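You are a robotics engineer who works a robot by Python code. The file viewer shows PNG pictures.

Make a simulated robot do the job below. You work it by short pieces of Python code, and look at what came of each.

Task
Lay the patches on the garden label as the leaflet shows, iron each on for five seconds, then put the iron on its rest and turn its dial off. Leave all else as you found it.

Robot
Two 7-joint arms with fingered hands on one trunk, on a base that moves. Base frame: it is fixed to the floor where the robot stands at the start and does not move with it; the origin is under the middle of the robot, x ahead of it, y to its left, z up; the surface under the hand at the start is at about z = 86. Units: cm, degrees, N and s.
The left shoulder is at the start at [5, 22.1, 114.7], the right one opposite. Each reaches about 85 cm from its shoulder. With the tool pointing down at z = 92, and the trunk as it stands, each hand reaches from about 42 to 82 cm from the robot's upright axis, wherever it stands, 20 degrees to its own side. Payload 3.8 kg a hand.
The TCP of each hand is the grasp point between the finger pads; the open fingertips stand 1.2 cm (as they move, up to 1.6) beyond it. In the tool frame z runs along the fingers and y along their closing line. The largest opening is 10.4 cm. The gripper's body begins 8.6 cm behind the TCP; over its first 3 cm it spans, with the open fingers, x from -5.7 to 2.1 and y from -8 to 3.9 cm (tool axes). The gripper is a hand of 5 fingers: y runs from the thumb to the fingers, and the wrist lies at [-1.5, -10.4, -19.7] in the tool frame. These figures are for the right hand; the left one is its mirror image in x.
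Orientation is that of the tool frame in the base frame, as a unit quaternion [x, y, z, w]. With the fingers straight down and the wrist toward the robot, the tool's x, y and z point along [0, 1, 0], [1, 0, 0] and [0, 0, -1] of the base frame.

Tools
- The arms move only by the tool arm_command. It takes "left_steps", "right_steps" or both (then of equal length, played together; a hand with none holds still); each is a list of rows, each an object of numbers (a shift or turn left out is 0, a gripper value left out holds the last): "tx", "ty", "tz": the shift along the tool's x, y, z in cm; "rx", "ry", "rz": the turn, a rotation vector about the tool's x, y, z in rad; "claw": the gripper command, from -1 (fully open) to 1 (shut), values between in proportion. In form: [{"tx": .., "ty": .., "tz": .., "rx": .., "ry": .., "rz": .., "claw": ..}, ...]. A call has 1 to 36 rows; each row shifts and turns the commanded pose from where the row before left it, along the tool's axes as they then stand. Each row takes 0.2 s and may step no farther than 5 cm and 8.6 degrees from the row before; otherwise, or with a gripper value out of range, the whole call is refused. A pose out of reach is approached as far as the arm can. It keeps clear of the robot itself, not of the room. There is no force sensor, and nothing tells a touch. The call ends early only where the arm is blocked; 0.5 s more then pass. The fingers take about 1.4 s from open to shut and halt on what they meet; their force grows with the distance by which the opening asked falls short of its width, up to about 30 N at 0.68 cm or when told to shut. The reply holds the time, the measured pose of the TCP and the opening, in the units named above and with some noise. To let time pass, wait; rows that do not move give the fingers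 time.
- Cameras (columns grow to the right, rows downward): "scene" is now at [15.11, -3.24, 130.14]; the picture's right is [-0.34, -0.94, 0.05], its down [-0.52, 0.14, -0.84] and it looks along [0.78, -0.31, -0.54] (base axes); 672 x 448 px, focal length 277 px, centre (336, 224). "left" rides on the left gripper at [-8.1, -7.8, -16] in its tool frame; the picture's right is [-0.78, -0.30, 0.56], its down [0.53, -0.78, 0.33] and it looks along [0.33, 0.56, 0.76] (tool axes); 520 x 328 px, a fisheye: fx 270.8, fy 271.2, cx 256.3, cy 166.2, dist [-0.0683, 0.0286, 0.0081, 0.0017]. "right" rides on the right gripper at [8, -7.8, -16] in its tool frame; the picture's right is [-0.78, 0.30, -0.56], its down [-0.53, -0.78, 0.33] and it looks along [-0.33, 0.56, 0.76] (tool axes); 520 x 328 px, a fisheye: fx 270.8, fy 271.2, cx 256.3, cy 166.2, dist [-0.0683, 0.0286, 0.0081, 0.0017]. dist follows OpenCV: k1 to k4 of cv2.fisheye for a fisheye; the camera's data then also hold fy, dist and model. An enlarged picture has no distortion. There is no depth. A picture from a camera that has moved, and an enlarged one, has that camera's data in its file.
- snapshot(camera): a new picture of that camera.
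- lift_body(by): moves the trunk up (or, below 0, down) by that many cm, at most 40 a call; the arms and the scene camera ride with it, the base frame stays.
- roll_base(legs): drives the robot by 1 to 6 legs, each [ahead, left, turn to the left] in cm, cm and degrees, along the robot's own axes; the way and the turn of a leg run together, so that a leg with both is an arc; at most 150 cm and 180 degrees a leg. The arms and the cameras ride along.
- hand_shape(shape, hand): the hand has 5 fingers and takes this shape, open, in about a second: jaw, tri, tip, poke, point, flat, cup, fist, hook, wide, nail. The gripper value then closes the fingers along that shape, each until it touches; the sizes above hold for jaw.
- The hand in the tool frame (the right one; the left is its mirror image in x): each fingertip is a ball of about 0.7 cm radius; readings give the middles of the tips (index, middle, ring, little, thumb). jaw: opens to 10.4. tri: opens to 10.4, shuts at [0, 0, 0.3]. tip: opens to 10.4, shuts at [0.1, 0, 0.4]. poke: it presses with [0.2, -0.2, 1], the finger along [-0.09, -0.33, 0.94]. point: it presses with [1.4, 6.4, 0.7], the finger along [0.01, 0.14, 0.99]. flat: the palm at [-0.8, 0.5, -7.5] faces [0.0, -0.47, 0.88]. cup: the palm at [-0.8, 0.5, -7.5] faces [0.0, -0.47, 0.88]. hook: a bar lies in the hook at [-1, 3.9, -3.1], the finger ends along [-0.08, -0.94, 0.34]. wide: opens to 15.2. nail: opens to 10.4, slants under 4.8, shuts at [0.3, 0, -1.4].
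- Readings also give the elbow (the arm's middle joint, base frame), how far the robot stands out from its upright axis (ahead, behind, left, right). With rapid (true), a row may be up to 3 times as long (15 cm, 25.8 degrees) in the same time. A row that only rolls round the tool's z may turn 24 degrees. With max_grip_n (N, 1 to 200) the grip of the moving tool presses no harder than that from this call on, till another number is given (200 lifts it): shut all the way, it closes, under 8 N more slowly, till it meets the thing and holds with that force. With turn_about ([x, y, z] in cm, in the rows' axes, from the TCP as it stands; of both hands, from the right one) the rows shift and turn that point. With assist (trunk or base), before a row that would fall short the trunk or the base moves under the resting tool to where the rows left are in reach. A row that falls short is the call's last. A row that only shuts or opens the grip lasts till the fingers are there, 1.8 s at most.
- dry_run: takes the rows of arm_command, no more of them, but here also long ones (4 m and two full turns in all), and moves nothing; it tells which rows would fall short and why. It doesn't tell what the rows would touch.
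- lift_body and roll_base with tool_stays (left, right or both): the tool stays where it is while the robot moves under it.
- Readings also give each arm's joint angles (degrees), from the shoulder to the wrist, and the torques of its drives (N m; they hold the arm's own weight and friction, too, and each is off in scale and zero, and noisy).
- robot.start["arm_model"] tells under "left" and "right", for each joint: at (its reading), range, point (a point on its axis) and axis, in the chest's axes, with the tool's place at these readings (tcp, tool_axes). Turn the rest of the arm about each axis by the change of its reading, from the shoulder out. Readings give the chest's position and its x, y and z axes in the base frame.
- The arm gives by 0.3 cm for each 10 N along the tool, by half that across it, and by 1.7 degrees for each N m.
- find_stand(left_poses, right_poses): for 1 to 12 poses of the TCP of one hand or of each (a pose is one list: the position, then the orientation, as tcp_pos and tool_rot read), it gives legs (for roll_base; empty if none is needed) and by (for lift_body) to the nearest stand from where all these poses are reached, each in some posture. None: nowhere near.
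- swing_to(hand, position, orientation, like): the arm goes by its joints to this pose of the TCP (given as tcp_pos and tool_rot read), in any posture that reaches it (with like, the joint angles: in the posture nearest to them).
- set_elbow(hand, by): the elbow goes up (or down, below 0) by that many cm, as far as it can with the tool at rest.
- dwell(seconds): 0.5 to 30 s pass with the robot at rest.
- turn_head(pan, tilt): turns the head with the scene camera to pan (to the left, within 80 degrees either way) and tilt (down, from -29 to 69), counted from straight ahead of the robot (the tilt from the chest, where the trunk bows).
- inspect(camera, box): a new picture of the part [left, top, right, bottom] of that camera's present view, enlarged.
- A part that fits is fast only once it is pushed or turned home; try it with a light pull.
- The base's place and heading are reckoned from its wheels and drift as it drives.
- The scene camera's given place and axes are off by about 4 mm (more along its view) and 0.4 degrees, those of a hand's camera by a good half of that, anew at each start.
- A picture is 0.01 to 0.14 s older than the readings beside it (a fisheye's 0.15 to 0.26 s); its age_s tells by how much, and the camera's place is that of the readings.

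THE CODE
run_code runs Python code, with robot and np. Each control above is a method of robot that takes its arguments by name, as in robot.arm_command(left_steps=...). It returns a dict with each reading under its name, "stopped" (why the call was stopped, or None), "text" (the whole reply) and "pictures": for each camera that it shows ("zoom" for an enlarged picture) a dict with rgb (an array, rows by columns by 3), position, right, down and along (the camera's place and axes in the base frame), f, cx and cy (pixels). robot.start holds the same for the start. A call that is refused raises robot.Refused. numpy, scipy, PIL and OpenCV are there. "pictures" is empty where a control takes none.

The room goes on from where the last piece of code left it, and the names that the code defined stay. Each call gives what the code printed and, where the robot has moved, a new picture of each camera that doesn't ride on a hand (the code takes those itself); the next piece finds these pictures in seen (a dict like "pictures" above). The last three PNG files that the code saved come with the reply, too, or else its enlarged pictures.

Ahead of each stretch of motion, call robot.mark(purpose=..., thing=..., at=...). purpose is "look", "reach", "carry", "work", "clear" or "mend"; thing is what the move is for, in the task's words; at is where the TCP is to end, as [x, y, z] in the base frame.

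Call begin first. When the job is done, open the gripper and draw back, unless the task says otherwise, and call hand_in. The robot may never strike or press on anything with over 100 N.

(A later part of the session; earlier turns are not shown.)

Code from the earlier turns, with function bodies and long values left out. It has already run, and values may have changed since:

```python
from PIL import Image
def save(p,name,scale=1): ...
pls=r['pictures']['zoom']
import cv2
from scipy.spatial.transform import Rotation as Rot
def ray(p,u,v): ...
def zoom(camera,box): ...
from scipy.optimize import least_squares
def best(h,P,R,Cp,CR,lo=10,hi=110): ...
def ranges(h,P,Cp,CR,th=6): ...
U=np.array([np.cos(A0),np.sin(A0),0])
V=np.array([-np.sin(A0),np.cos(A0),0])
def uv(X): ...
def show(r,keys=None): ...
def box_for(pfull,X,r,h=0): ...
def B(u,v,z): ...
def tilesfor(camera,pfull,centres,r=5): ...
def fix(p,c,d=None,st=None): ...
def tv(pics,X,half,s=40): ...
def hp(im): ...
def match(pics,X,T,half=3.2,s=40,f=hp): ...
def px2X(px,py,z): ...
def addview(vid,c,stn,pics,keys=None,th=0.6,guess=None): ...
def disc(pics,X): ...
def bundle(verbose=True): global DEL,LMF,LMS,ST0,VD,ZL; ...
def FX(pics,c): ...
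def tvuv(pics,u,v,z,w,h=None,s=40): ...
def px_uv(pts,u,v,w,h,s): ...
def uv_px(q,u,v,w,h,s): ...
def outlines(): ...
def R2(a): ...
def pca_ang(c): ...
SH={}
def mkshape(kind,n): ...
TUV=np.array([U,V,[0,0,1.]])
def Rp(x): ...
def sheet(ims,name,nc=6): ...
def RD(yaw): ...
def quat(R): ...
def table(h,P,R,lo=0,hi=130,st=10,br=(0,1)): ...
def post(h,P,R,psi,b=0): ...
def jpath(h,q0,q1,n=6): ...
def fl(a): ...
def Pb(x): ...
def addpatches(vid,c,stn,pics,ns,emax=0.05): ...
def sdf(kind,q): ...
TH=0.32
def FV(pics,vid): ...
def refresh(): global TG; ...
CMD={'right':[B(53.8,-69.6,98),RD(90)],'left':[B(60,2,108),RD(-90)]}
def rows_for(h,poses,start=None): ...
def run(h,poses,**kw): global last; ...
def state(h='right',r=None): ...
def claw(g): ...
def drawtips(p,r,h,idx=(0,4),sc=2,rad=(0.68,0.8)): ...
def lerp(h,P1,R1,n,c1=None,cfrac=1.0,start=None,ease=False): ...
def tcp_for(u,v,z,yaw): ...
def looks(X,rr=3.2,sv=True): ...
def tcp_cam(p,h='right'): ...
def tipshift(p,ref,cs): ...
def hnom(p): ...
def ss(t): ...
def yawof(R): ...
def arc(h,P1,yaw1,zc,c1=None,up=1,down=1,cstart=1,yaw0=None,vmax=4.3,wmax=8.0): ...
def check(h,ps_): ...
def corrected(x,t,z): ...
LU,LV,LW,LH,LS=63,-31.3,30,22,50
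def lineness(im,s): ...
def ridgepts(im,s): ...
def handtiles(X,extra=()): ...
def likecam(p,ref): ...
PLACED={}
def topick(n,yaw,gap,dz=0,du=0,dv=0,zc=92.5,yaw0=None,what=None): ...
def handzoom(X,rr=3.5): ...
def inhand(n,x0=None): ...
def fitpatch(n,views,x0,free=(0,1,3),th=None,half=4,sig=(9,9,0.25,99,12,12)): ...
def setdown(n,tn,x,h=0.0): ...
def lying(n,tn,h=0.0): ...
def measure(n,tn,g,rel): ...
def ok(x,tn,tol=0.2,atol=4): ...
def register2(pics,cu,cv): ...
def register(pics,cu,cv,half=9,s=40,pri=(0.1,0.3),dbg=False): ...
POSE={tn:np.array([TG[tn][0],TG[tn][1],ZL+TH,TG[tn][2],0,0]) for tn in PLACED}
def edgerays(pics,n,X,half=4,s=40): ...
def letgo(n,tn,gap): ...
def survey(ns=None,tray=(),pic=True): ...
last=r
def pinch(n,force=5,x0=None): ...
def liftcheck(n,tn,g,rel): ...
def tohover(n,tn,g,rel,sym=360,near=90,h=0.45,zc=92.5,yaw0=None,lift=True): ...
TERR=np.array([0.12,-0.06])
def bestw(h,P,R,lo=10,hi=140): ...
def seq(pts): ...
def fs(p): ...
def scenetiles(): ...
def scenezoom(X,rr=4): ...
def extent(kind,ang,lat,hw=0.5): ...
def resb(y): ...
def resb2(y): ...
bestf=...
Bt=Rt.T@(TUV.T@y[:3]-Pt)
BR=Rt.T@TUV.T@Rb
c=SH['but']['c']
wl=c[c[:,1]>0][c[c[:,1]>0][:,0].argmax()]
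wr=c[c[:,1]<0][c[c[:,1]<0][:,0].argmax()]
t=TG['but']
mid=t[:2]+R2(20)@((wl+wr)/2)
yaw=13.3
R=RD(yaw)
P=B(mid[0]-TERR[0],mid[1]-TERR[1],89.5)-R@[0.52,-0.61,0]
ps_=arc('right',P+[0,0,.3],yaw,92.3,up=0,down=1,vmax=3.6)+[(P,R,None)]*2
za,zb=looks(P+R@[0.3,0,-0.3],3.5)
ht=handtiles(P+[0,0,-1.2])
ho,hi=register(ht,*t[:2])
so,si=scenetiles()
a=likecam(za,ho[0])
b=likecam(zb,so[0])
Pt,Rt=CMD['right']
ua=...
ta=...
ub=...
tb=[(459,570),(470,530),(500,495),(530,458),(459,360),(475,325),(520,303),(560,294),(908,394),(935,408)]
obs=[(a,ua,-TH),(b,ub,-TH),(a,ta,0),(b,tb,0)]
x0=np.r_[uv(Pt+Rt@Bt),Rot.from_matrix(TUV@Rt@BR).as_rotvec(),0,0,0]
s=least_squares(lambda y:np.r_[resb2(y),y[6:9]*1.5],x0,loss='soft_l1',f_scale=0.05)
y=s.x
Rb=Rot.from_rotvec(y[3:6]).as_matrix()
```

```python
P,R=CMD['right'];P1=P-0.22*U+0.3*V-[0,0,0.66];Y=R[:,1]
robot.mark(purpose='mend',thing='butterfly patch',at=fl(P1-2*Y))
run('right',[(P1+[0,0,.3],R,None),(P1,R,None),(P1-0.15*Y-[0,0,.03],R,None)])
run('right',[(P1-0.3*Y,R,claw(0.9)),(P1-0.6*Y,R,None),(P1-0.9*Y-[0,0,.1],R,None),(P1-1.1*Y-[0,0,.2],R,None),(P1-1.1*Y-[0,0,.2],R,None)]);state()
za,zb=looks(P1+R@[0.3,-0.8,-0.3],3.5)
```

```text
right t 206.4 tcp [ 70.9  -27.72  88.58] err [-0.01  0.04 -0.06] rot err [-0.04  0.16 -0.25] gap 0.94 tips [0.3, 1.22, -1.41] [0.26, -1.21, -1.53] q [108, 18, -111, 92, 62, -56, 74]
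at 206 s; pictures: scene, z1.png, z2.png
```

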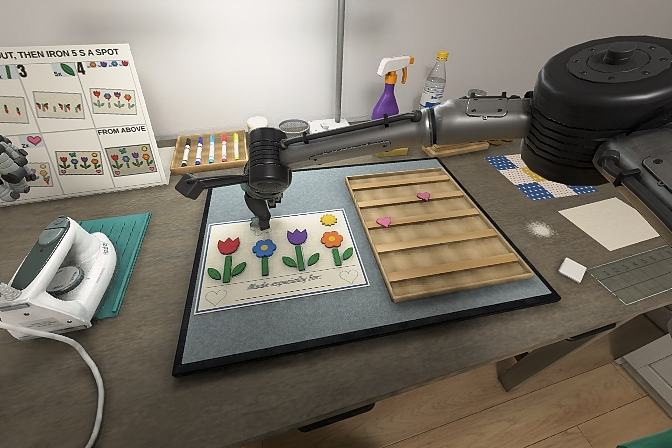

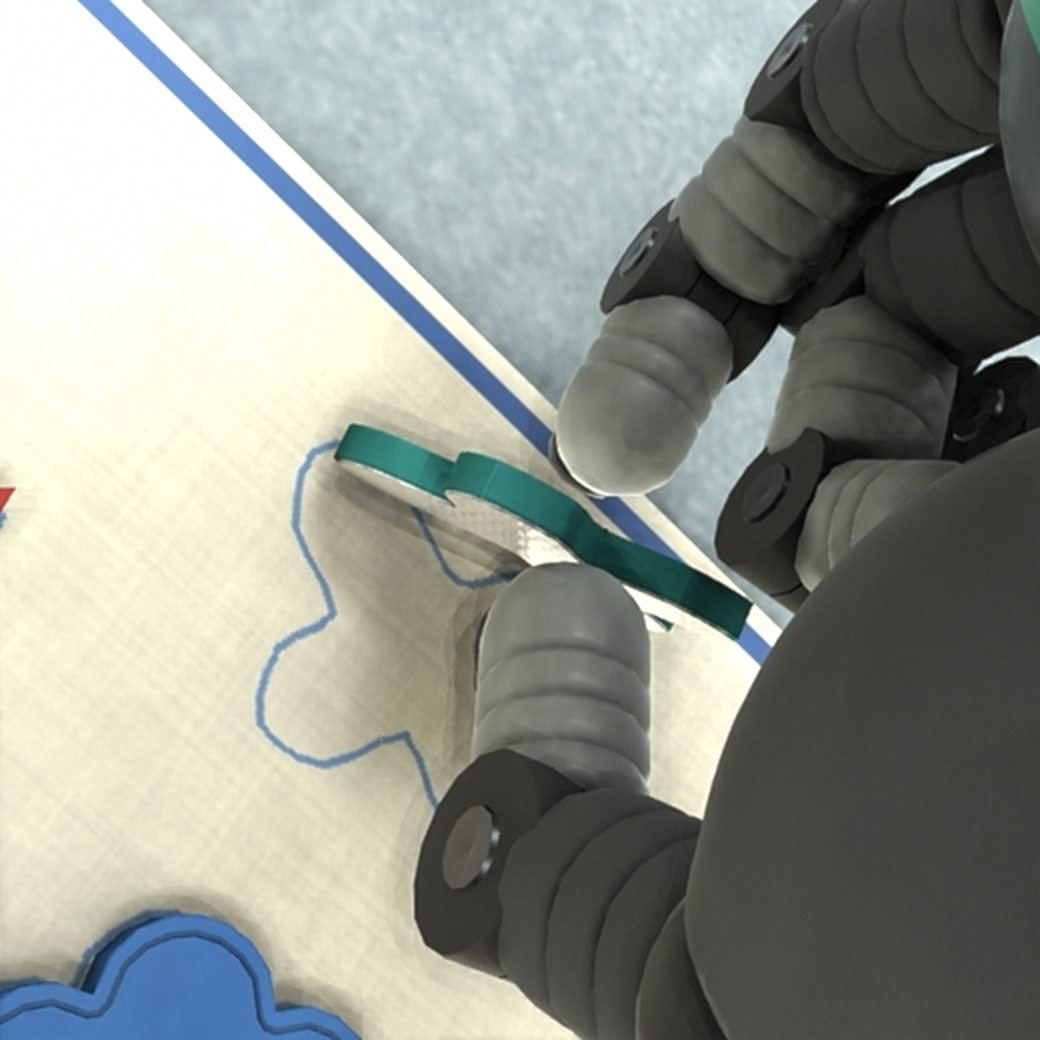

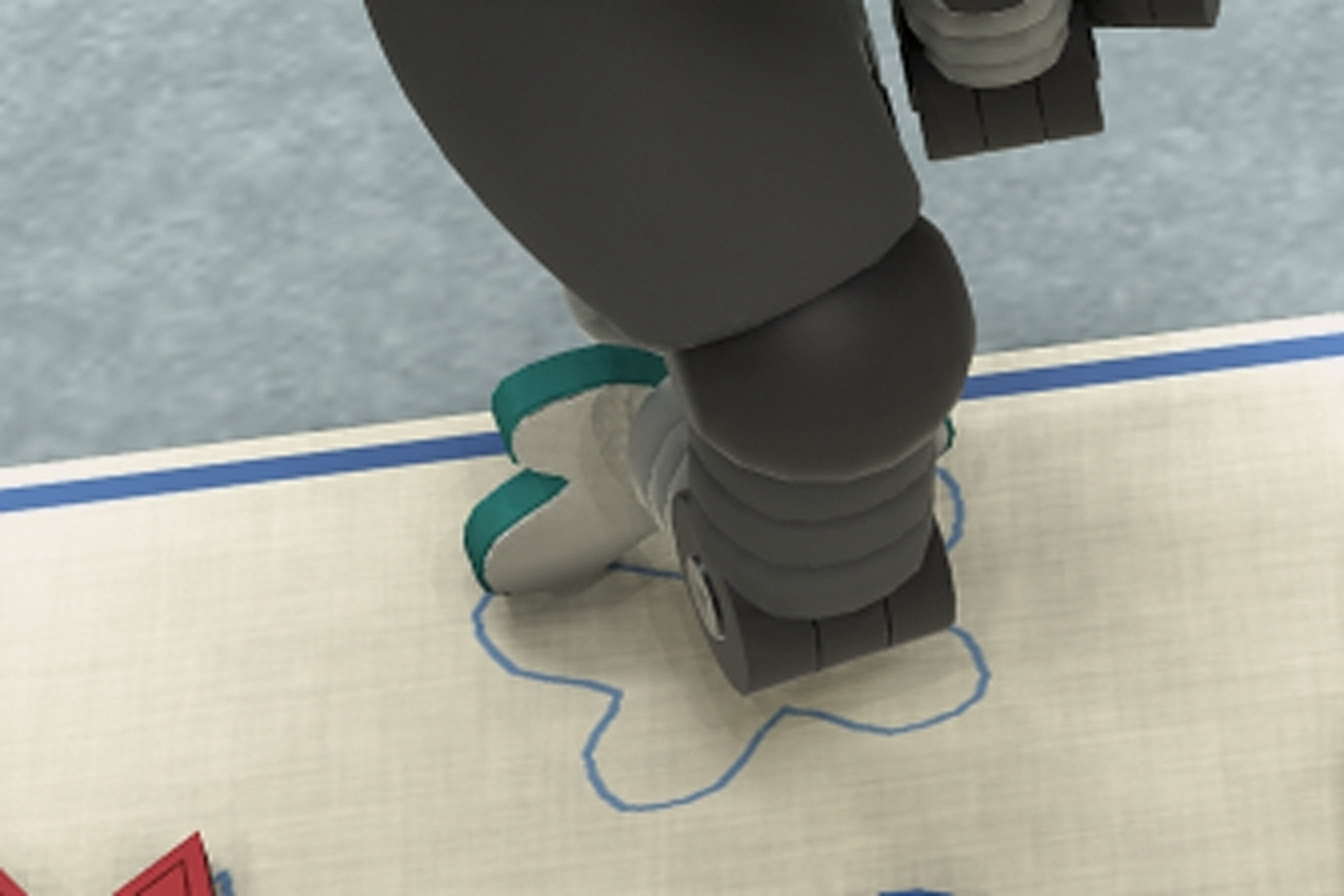

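```python
P,R=CMD['right'];Y=R[:,1]
ps_=[(P-Y*b_-[0,0,d_],R,claw(g_)) for b_,d_,g_ in ((.2,.2,1.3),(.4,.45,1.7),(.55,.7,2.1),(.7,.85,2.5),(.85,.95,2.9),(1.0,1.0,3.3),(1.1,1.0,3.6),(1.1,1.0,3.6))]
run('right',ps_);state()
za,zb=looks(B(*t[:2],88.4),4)
ht=handtiles(B(*t[:2],88.4));ho,hi=register(ht,*t[:2]);print(hi)
x,e,_=fitpatch('but',[ho],[t[0],t[1],ZL+TH,20]);print(x,e,t)
```

```text
right t 208.3 tcp [ 70.02 -27.89  87.61] err [ 0.18  0.12 -0.03] rot err [-0.04  0.16 -0.25] gap 3.52 tips [0.22, 2.5, -1.32] [0.3, -2.58, -1.55] q [108, 19, -112, 94, 59, -56, 77]
None
Traceback (most recent call last):
  File "code44", line 5, in edgerays
    e,im=_edgerays(pics,n,X,half,s)
         ~~~~~~~~~^^^^^^^^^^^^^^^^^
  File "code38", line 3, in edgerays
    im=tvuv(pics,X[0],X[1],X[2],2*half,s=s);hsv=cv2.cvtColor(cv2.GaussianBlur(im,(0,0),1.0).astype(np.float32)/255,cv2.COLOR_RGB2HSV)
  File "code18", line 4, in tvuv
    return topview(pics,B(u,v,0)[:2],-12,w,h or w,z,s)
  File "code6", line 12, in topview
    for p in pics:
             ^^^^
TypeError: 'NoneType' object is not iterable
at 208 s; pictures: scene, z1.png, z2.png
```

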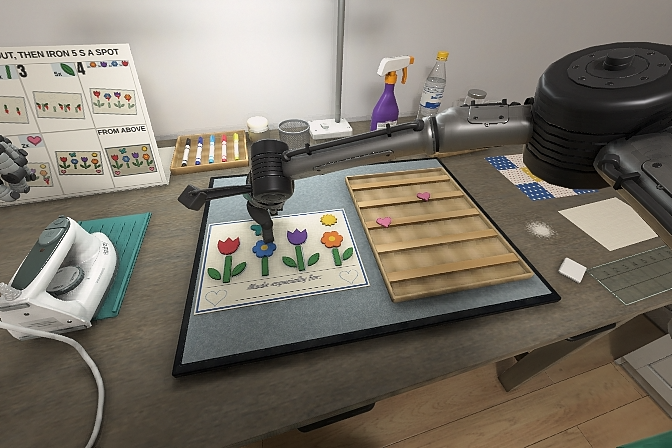

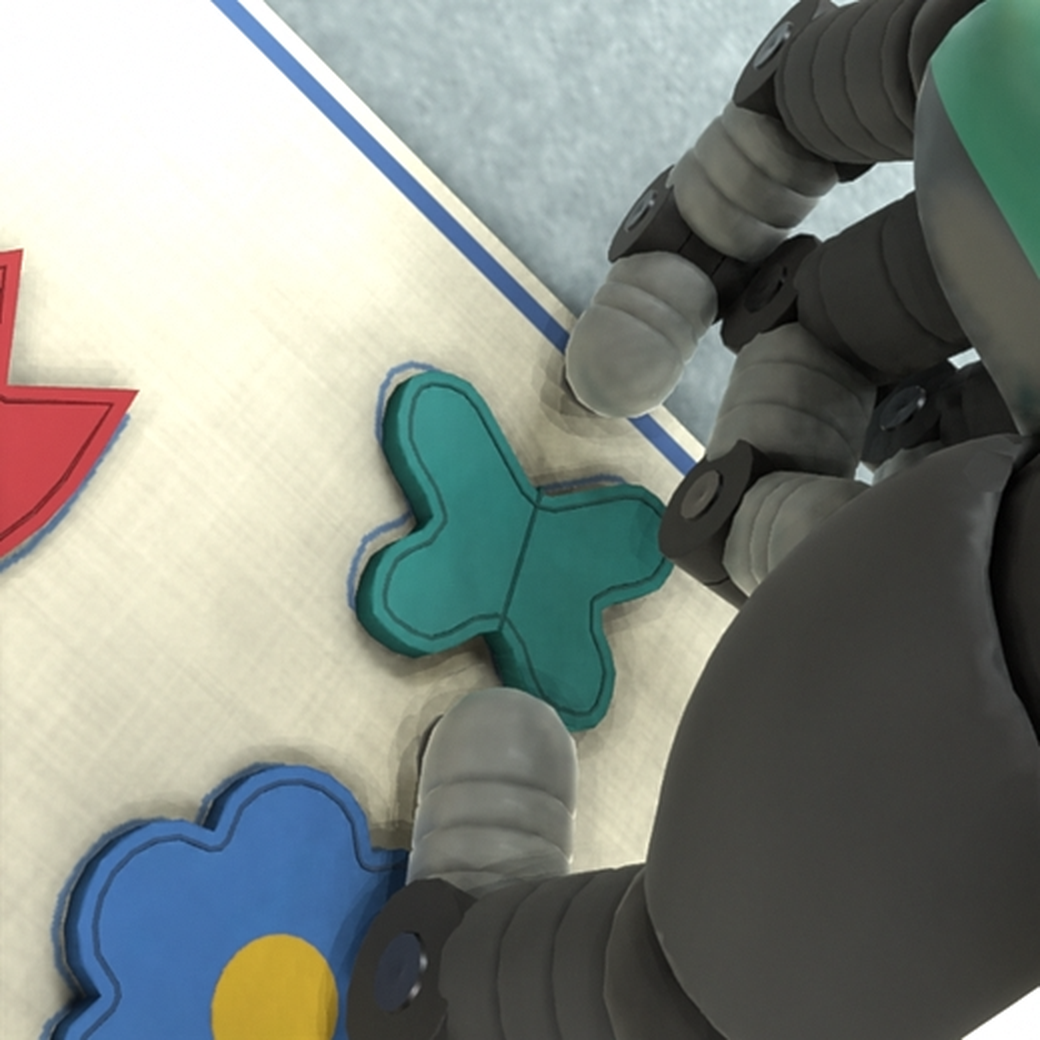

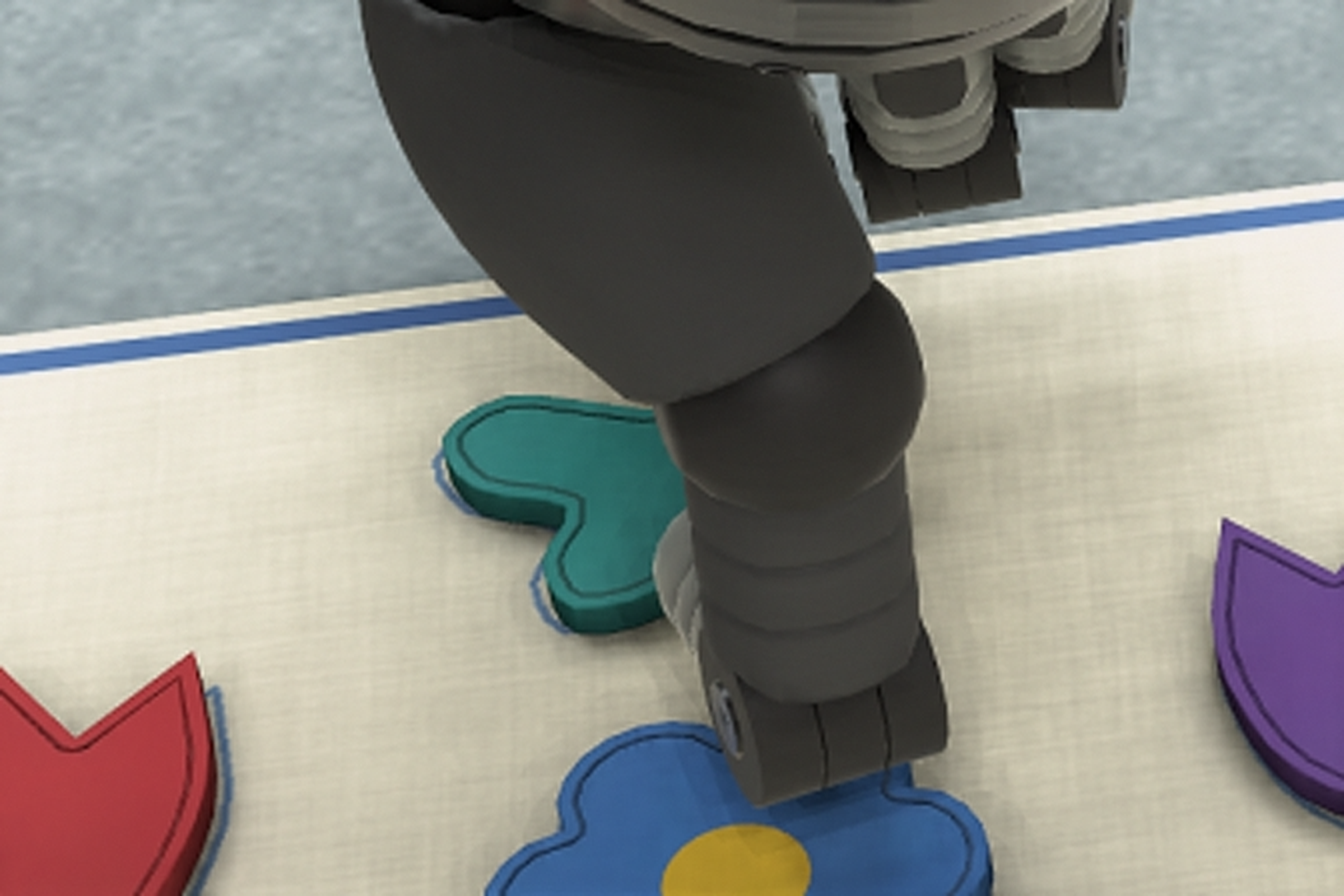

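```python
PLACED['but']='but';POSE['but']=np.array([t[0],t[1],ZL+TH,20,0,0])
c=SH['h']['c'];print(c[np.argsort(-np.abs(c[:,1]))[:8]])
du=float(c[np.abs(c[:,1])>np.abs(c[:,1]).max()-0.02,0].mean());print(du,2*np.abs(c[:,1]).max())
topick('h1',90,3.4,du=du-0.05);so=survey(['but','sun','flB'],pic=False)
g,rel,hz=pinch('h1');save(hz,'z0.png',1.3);assert last['right_finger_gap']>2.0 and abs(rel+90)<15
g,rel,hz=liftcheck('h1','h1',g,rel);assert last['right_finger_gap']>2.0
m=tohover('h1','h1',g,rel,360,near=90,h=0.7,lift=False)
```

```text
[[ 0.31 -1.6 ]
 [ 0.37 -1.6 ]
 [ 0.43 -1.59]
 [ 0.25 -1.59]
 [ 0.33  1.59]
 [ 0.19 -1.58]
 [ 0.39  1.58]
 [ 0.27  1.58]]
0.338 3.2
right t 211.8 tcp [ 66.91 -52.17  88.13] err [-0.05 -0.09 -0.04] rot err [ 0.    0.   -0.17] gap 3.49 tips [0.16, 2.5, -1.42] [0.21, -2.47, -1.6] q [96, 55, -96, 84, 124, -66, -71]
but off [-0.04 -0.13  0.24] 0.028 | sun off [ 0.   -0.05  0.29] 0.028 | flB off [ 0.08 -0.05 -0.32] 0.024 | 
right t 213.3 tcp [ 66.94 -52.16  88.17] err [-0.02 -0.08  0.  ] rot err [ 0.    0.   -0.29] gap 2.61 tips [0.19, 1.92, -1.34] [0.17, -2.23, -1.45] q [96, 55, -96, 84, 124, -66, -71]
h1 in hand [ 0.64 -0.09] turn -92.3 fit 0.026
right t 214.3 tcp [ 66.87 -52.13  89.97] err [-0.09 -0.04 -0.2 ] rot err [ 0.    0.   -0.29] gap 2.56 tips [0.19, 1.92, -1.34] [0.17, -2.23, -1.45] q [97, 55, -95, 84, 124, -67, -70]
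h1 in hand [ 0.67 -0.13] turn -91.7 fit 0.013
right t 217.0 tcp [ 56.41 -20.13  87.57] err [-0.04  0.08 -0.18] rot err [-0.01  0.11 -0.36] gap 2.53 tips [0.18, 2.09, -1.34] [0.17, -2.23, -1.45] q [102, 20, -105, 97, 106, -41, -23]
yaw 91.7
tcp err [ 0.1  -0.15  0.12] carried [ 55.88 -20.51  89.17  -0.36]
hand [ 55.93 -20.43  89.17   0.53] 0.021 scene [ 55.82 -20.48  89.17   1.15] 0.019
both [ 55.9  -20.42  89.07  -0.08  -5.02   1.83] 0.028 target [ 55.9  -20.42   0.  ]
at 217 s; pictures: scene, z0.png, t.png
```

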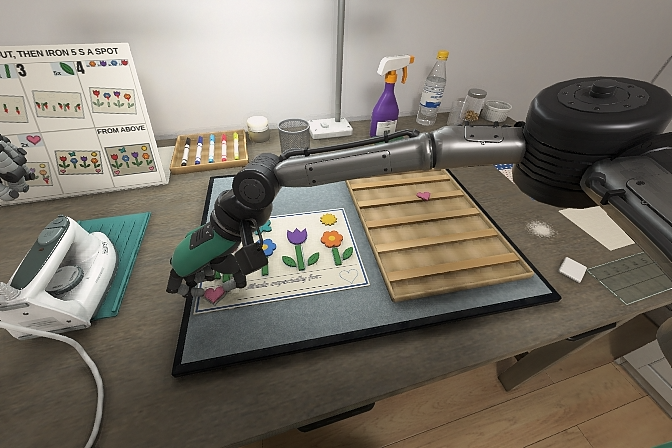

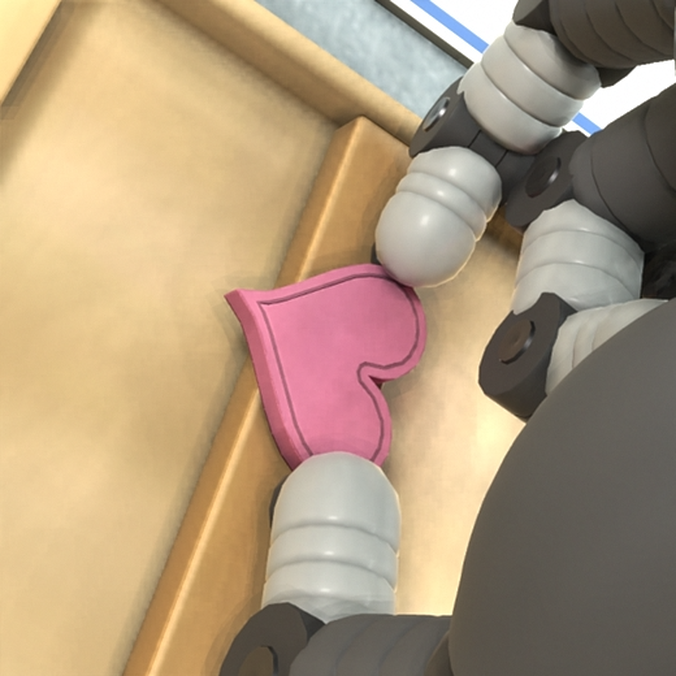

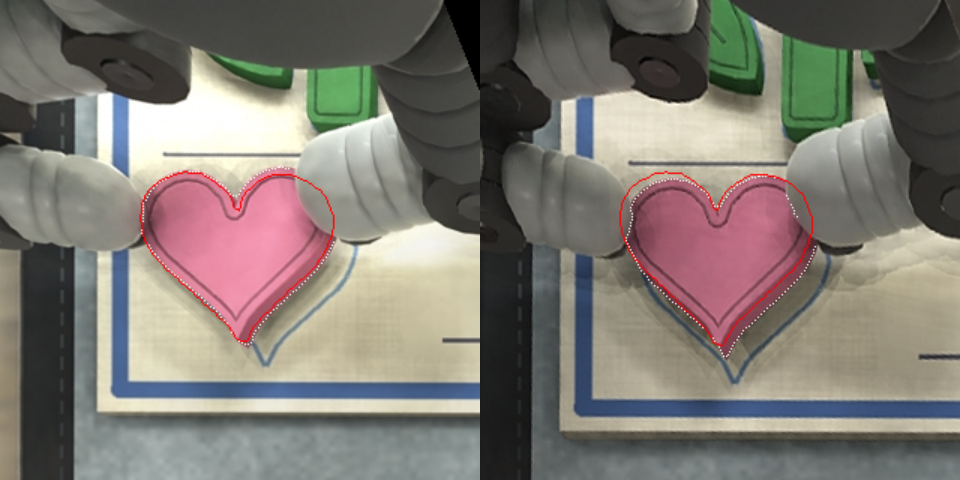

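```python
x=m[3].copy();x[0]+=0.05
x=setdown('h1','h1',x,0.14);assert ok(x,'h1',0.3)
letgo('h1','h1',3.3)
topick('h2',90,3.4,du=du-0.08)
g,rel,hz=pinch('h2');save(hz,'z0.png',1.3);assert last['right_finger_gap']>2.0 and abs(rel+90)<15
g,rel,hz=liftcheck('h2','h2',g,rel);assert last['right_finger_gap']>2.0
m=tohover('h2','h2',g,rel,360,near=90,h=0.7,lift=False)
```

```text
right t 217.7 tcp [ 56.36 -20.27  87.08] err [-0.04 -0.07 -0.11] rot err [ 0.    0.   -0.44] gap 2.52 tips [0.18, 2.09, -1.34] [0.17, -2.23, -1.45] q [102, 20, -105, 97, 105, -40, -23]
h1 lies off by [-0.02 -0.03 -0.27] fit 0.025
right t 222.6 tcp [ 73.15 -63.79  88.11] err [-0.05 -0.16 -0.11] rot err [ 0.2   0.25 -0.17] gap 3.32 tips [0.26, 2.45, -1.43] [0.21, -2.45, -1.51] q [93, 45, -92, 46, 128, -84, -93]
right t 224.2 tcp [ 73.14 -63.78  88.16] err [-0.06 -0.14 -0.06] rot err [ 0.1   0.13 -0.17] gap 2.61 tips [0.19, 2.04, -1.41] [0.19, -2.16, -1.5] q [93, 45, -92, 46, 128, -84, -93]
h2 in hand [ 0.52 -0.13] turn -91.2 fit 0.02
right t 225.3 tcp [ 73.1  -63.9   90.13] err [-0.1  -0.26 -0.09] rot err [ 0.1   0.13 -0.17] gap 2.61 tips [0.19, 2.04, -1.41] [0.19, -2.16, -1.5] q [96, 46, -94, 47, 130, -85, -92]
h2 in hand [ 0.53 -0.14] turn -91.3 fit 0.017
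right t 227.8 tcp [ 56.11 -42.22  87.65] err [-0.11 -0.06 -0.1 ] rot err [-0.1  -0.13 -0.53] gap 2.61 tips [0.19, 2.04, -1.41] [0.19, -2.16, -1.5] q [98, 60, -100, 114, 112, -52, -48]
yaw 91.3
tcp err [-0.   -0.17  0.01] carried [ 55.69 -42.48  89.06  -0.51]
hand [ 55.79 -42.39  89.06  -0.77] 0.028 scene [ 55.74 -42.42  89.06  -1.42] 0.029
both [ 55.73 -42.42  89.09  -1.17  -5.65  -0.56] 0.018 target [ 55.81 -42.37   0.  ]
at 228 s; pictures: scene, z2.png, z0.png, t.png
```

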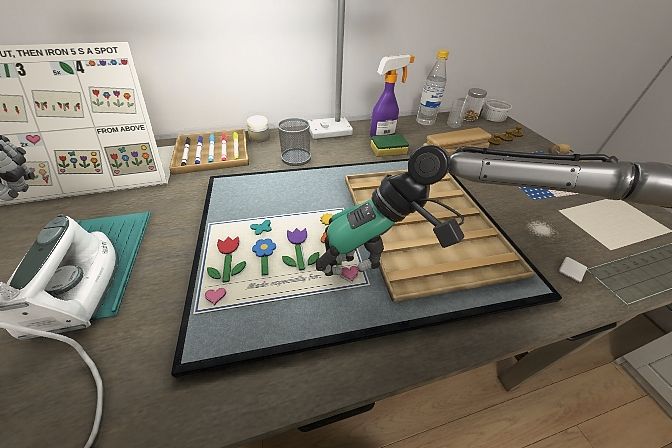

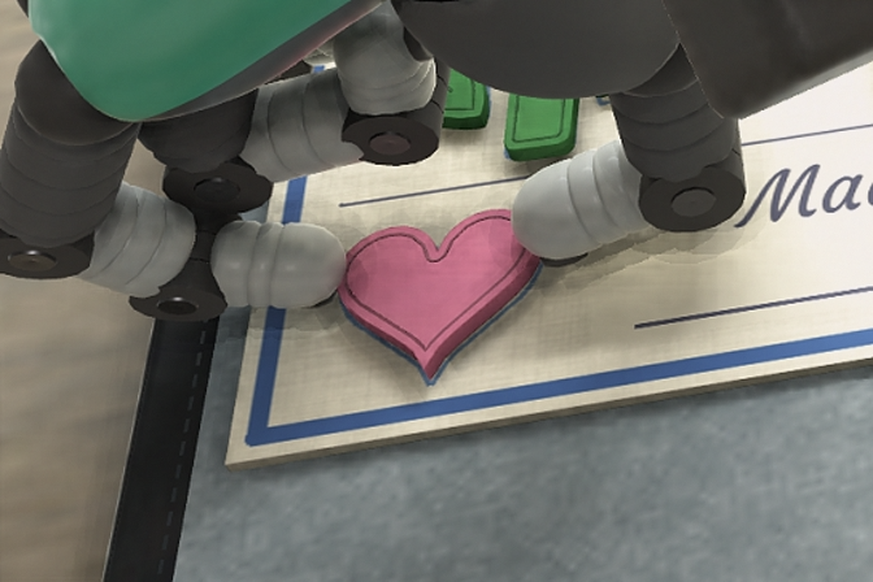

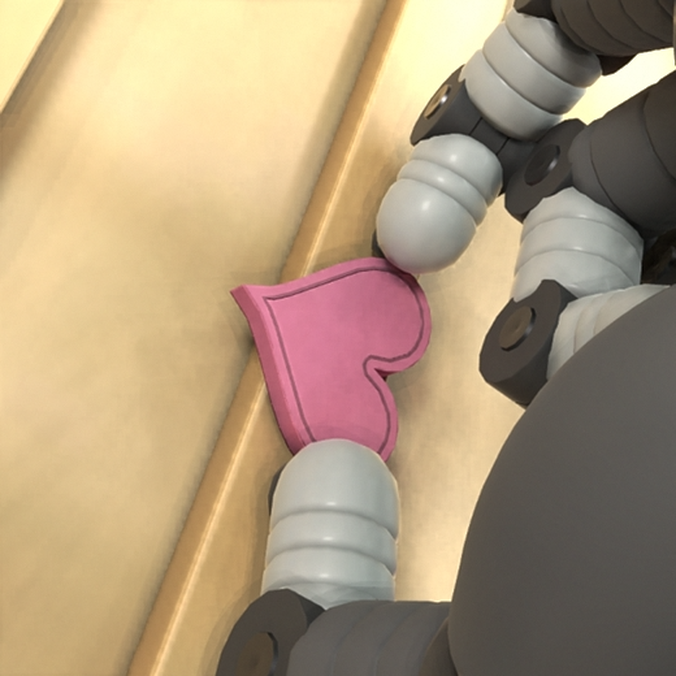

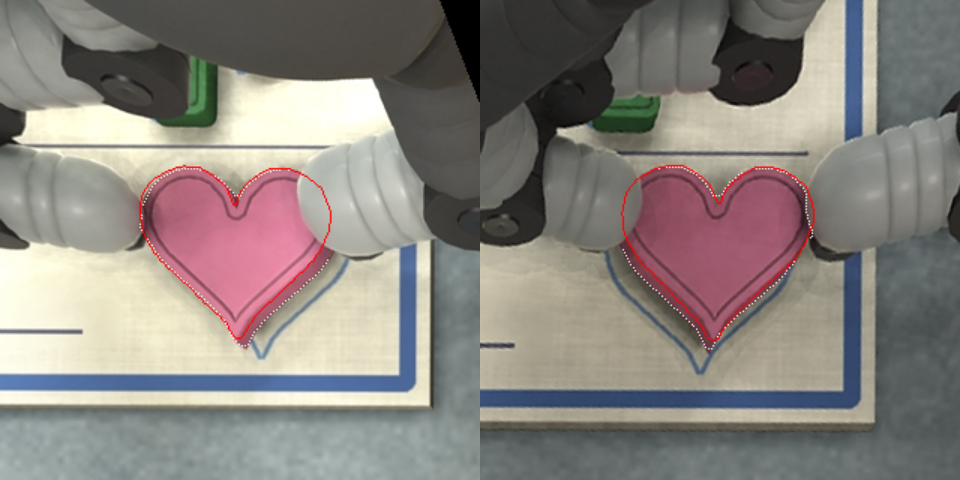

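```python
x=m[3].copy();x[0]+=0.03
x=setdown('h2','h2',x,0.16);assert ok(x,'h2',0.3)
letgo('h2','h2',3.3)
P=B(62,-68,97);robot.mark(purpose='clear',thing='patches',at=fl(P))
ps_=arc('right',P,70,97,up=1,down=0);assert check('right',ps_);run('right',ps_);state()
so=survey();Image.fromarray(tvuv(so,LU,LV,ZL+TH,LW,LH,45)).save('lab.png')
pf=robot.snapshot(camera='left')['pictures']['left'];save(pf,'l.png',2)
save(zoom('scene',[0,205,160,345]),'z2.png',1.5)
```

```text
right t 228.5 tcp [ 56.16 -42.13  87.24] err [-0.11 -0.04  0.03] rot err [-0.1  -0.13 -0.08] gap 2.61 tips [0.19, 2.04, -1.41] [0.19, -2.16, -1.5] q [97, 59, -100, 113, 112, -52, -50]
h2 lies off by [-0.1   0.13  0.44] fit 0.03
right t 232.5 tcp [ 61.88 -68.02  96.77] err [-0.12 -0.02 -0.23] rot err [-0.24 -0.1  -0.16] gap 3.24 tips [0.19, 2.38, -1.47] [0.17, -2.39, -1.57] q [103, 81, -91, 92, 123, -74, -62]
stL1 off [-0.07 -0.08 -1.38] 0.017 | stL2 off [0.07 0.16 1.29] 0.013 | stS1 off [ 0.15 -0.03 -0.15] 0.013 | stS2 off [-0.05 -0.1  -0.43] 0.013 | lf2 off [ 0.19  0.09 -0.28] 0.016 | lf4 off [-0.07 -0.18 -1.97] 0.022 | lf5 off [ 0.1  -0.19 -0.37] 0.022 | lf3 off [ 0.18  0.02 -0.17] 0.015 | lf1 off [-0.11 -0.04 -1.04] 0.022 | flB off [ 0.09 -0.05 -0.28] 0.024 | tulP off [ 0.21  0.03 -1.44] 0.023 | tulR off [0.11 0.1  0.32] 0.023 | flO off [ 0.04 -0.07 -0.4 ] 0.018 | sun off [ 0.   -0.06  0.27] 0.034 | but off [-0.04 -0.13  0.33] 0.027 | h1 off [ 0.1  -0.    1.06] 0.032 | h2 off [0.07 0.06 0.8 ] 0.028 |
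at 232 s; pictures: scene, lab.png, l.png, z2.png
```

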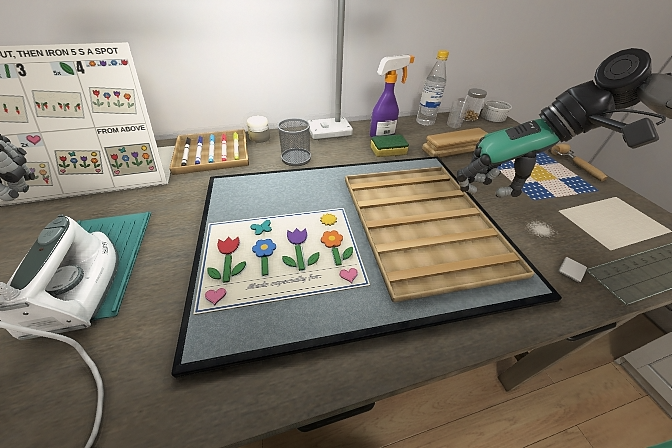

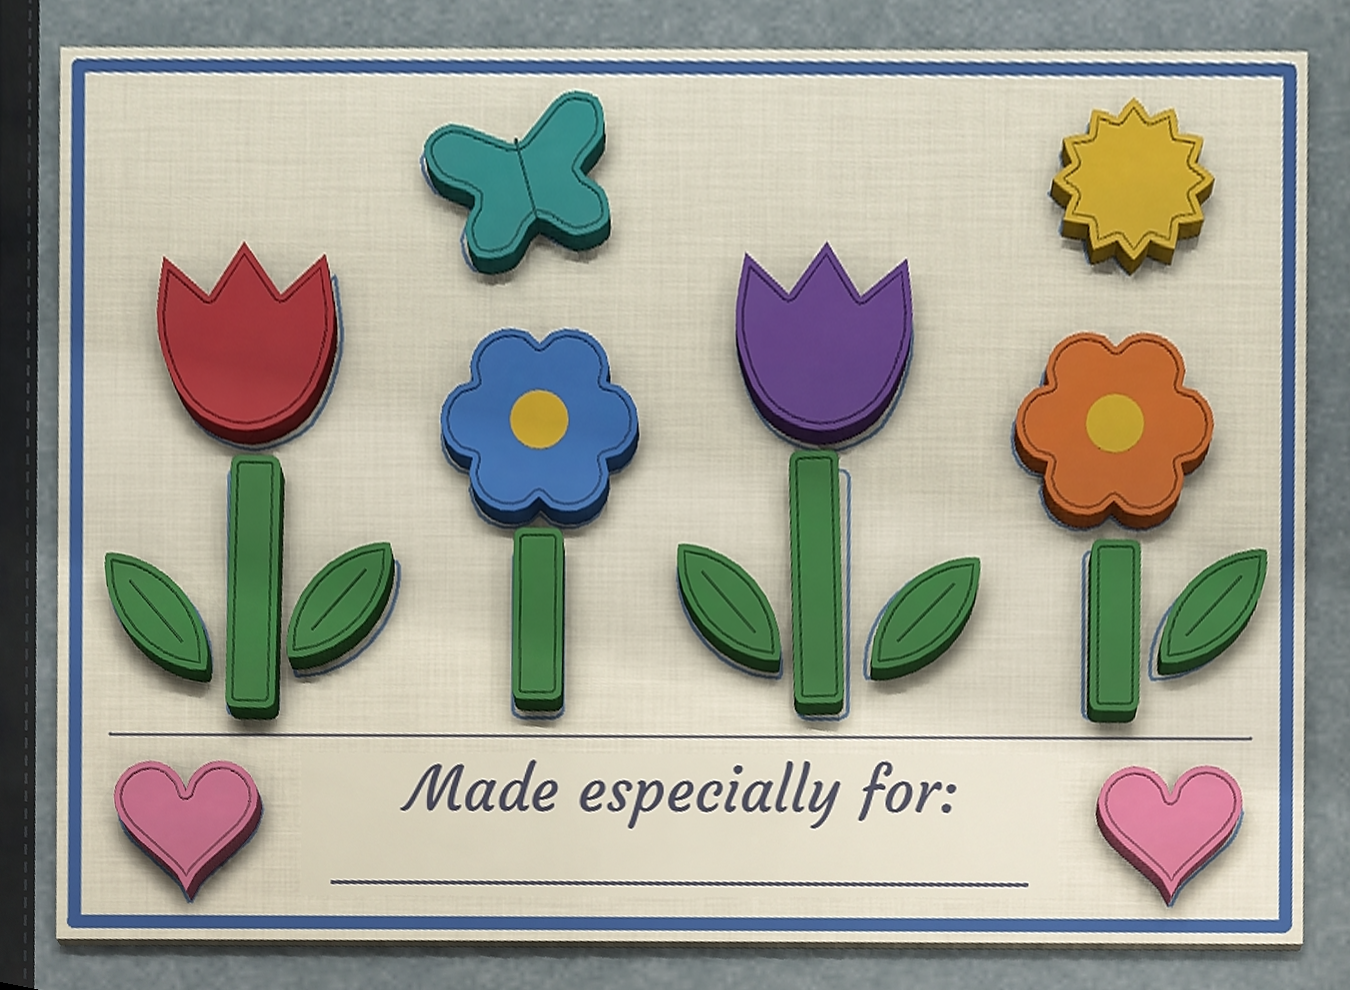

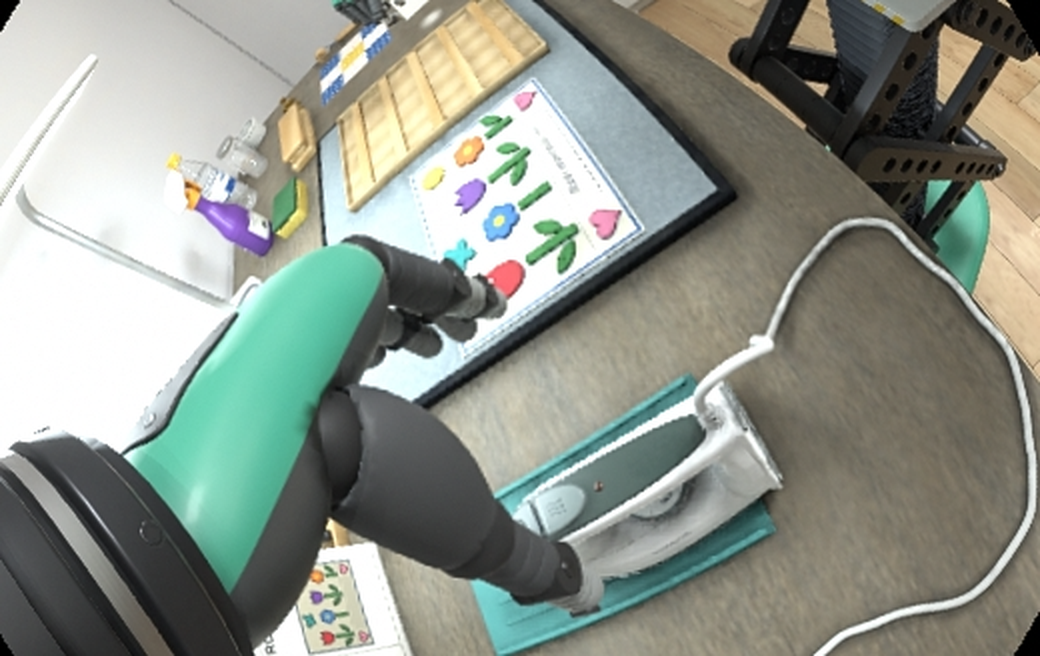

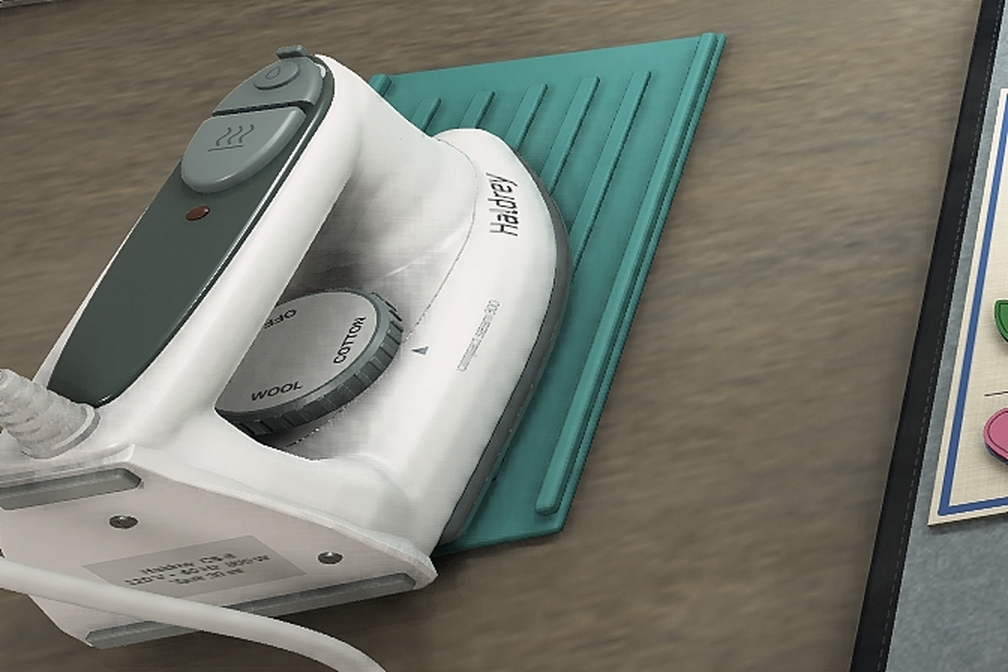

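```python
import glob,os
fsn=sorted(glob.glob('*scene*.png'));print(len(fsn),fsn[:3],fsn[-3:])
ims=[];vals=[]
for f in fsn:
    im=np.array(Image.open(f).convert('RGB'))
    if im.shape[:2]!=(448,672): continue
    c=im[250:274,16:44].astype(int);vals.append((f[:3],int((c[...,0]-c[...,1]).max()),int(c[...,0].ravel()[(c[...,0]-c[...,1]).argmax()])));ims.append(cv2.resize(im[250:274,16:44],None,fx=3,fy=3))
print(vals)
sheet(ims,'t.png',16)
```

```text
0 [] []
[]
Traceback (most recent call last):
  File "code87", line 10, in <module>
    sheet(ims,'t.png',16)
    ~~~~~^^^^^^^^^^^^^^^^
  File "code19", line 77, in sheet
    ims=list(ims)+[np.zeros_like(ims[0])]*((-len(ims))%nc);Image.fromarray(np.vstack([np.hstack(ims[i:i+nc]) for i in range(0,len(ims),nc)])).save(name)
                                 ~~~^^^
IndexError: list index out of range
at 232 s; pictures: none, as the robot has not moved
```

```python
fs_=sorted(os.listdir('.'));print(os.getcwd(),len(fs_),fs_[:12],fs_[-14:])
import collections;print(collections.Counter(f.split('_')[-1] for f in fs_))
```

```text
/workdir/runs/start0 16 ['.link', '.mark', '.new', '.shown', 'l.png', 'lab.png', 'now.json', 'pics', 'printed.txt', 'r.png', 's.png', 't.png'] ['.new', '.shown', 'l.png', 'lab.png', 'now.json', 'pics', 'printed.txt', 'r.png', 's.png', 't.png', 'z0.png', 'z1.png', 'z2.png', 'z3.png']
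Counter({'.link': 1, '.mark': 1, '.new': 1, '.shown': 1, 'l.png': 1, 'lab.png': 1, 'now.json': 1, 'pics': 1, 'printed.txt': 1, 'r.png': 1, 's.png': 1, 't.png': 1, 'z0.png': 1, 'z1.png': 1, 'z2.png': 1, 'z3.png': 1})
at 232 s; pictures: none, as the robot has not moved
```

```python
fsn=sorted(glob.glob('pics/*scene*.png'));print(len(fsn),fsn[:3],fsn[-3:])
ims=[];vals=[]
for f in fsn:
    im=np.array(Image.open(f).convert('RGB'))
    if im.shape[:2]!=(448,672): continue
    c=im[250:274,16:44].astype(int);vals.append(int((c[...,0]-c[...,1]).max()));ims.append(cv2.resize(im[250:274,16:44],None,fx=3,fy=3))
print(vals)
sheet(ims,'t.png',18)
```

```text
103 ['pics/000_scene.png', 'pics/001_scene.png', 'pics/010_scene.png'] ['pics/888_scene.png', 'pics/894_scene.png', 'pics/905_scene.png']
[9, 10, 10, 10, 10, 11, 11, 11, 11, 10, 12, 11, 11, 11, 11, 12, 11, 11, 11, 11, 11, 11, 11, 11, 11, 11, 11, 11, 11, 12, 12, 11, 12, 12, 11, 11, 12, 12, 11, 12, 12, 11, 11, 10, 11, 10, 11, 11, 11, 10, 11, 12, 11, 11, 11, 11, 11, 11, 11, 11, 12, 11, 11, 11, 12, 11, 11, 12, 12, 11, 10, 12, 13, 13, 11, 11, 12, 11, 10, 10, 10, 14, 14, 14, 14, 13, 13, 15, 14, 14, 12, 12, 12, 12, 12, 12, 11, 10, 11, 10, 11, 11, 10]
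at 232 s; pictures: t.png
```

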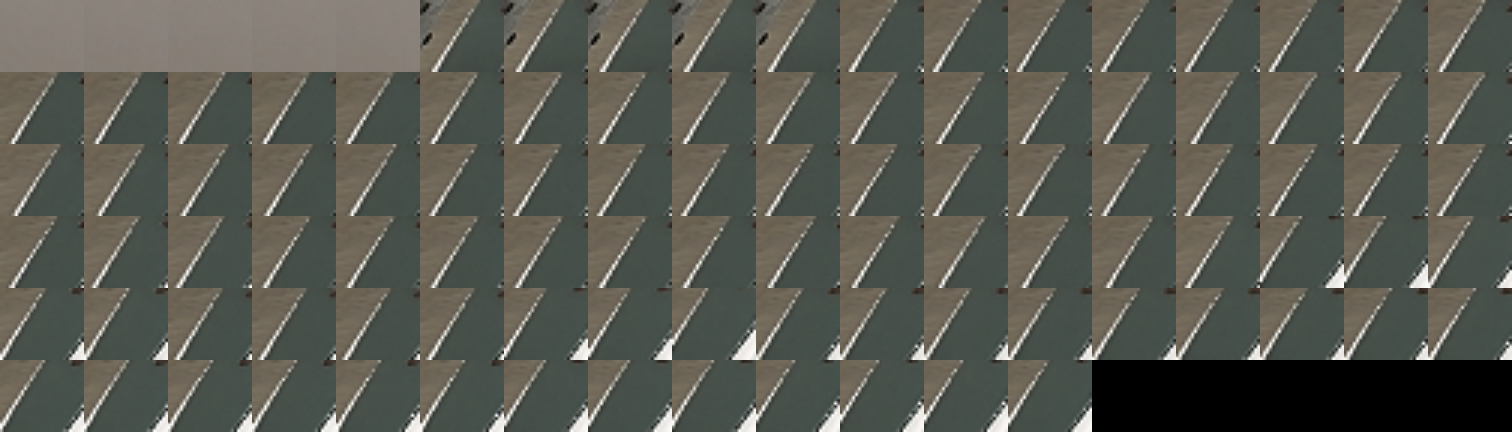

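```python
ims=[];vals=[]
for f in fsn[5:]:
    im=np.array(Image.open(f).convert('RGB'))
    c=im[240:260,34:54].astype(int);vals.append(int(c[...,0].ravel()[(c[...,0]-c[...,1]).argmax()]));ims.append(cv2.resize(im[240:260,34:54],None,fx=4,fy=4))
print(vals)
sheet(ims,'t.png',18)
pf=robot.snapshot(camera='left')['pictures']['left']
zl=zoom('left',[235,170,400,328]);save(zl,'z1.png',2)
Image.fromarray(np.asarray(pls['rgb']).astype(np.uint8)[180:360,210:350]).resize((840,1080),Image.LANCZOS).save('z2.png')
```

```text
[61, 61, 61, 60, 60, 108, 67, 69, 109, 70, 61, 61, 60, 111, 58, 59, 59, 59, 59, 60, 68, 59, 59, 61, 63, 64, 58, 113, 63, 62, 63, 64, 67, 64, 66, 66, 57, 57, 116, 58, 106, 58, 63, 62, 58, 120, 60, 59, 61, 60, 110, 110, 61, 62, 58, 59, 61, 62, 57, 68, 115, 117, 65, 61, 69, 68, 59, 60, 64, 56, 55, 108, 110, 64, 65, 59, 63, 64, 63, 64, 64, 63, 64, 63, 62, 66, 63, 67, 67, 61, 67, 65, 66, 66, 63, 63, 63, 65]
at 232 s; pictures: t.png, z1.png, z2.png
```

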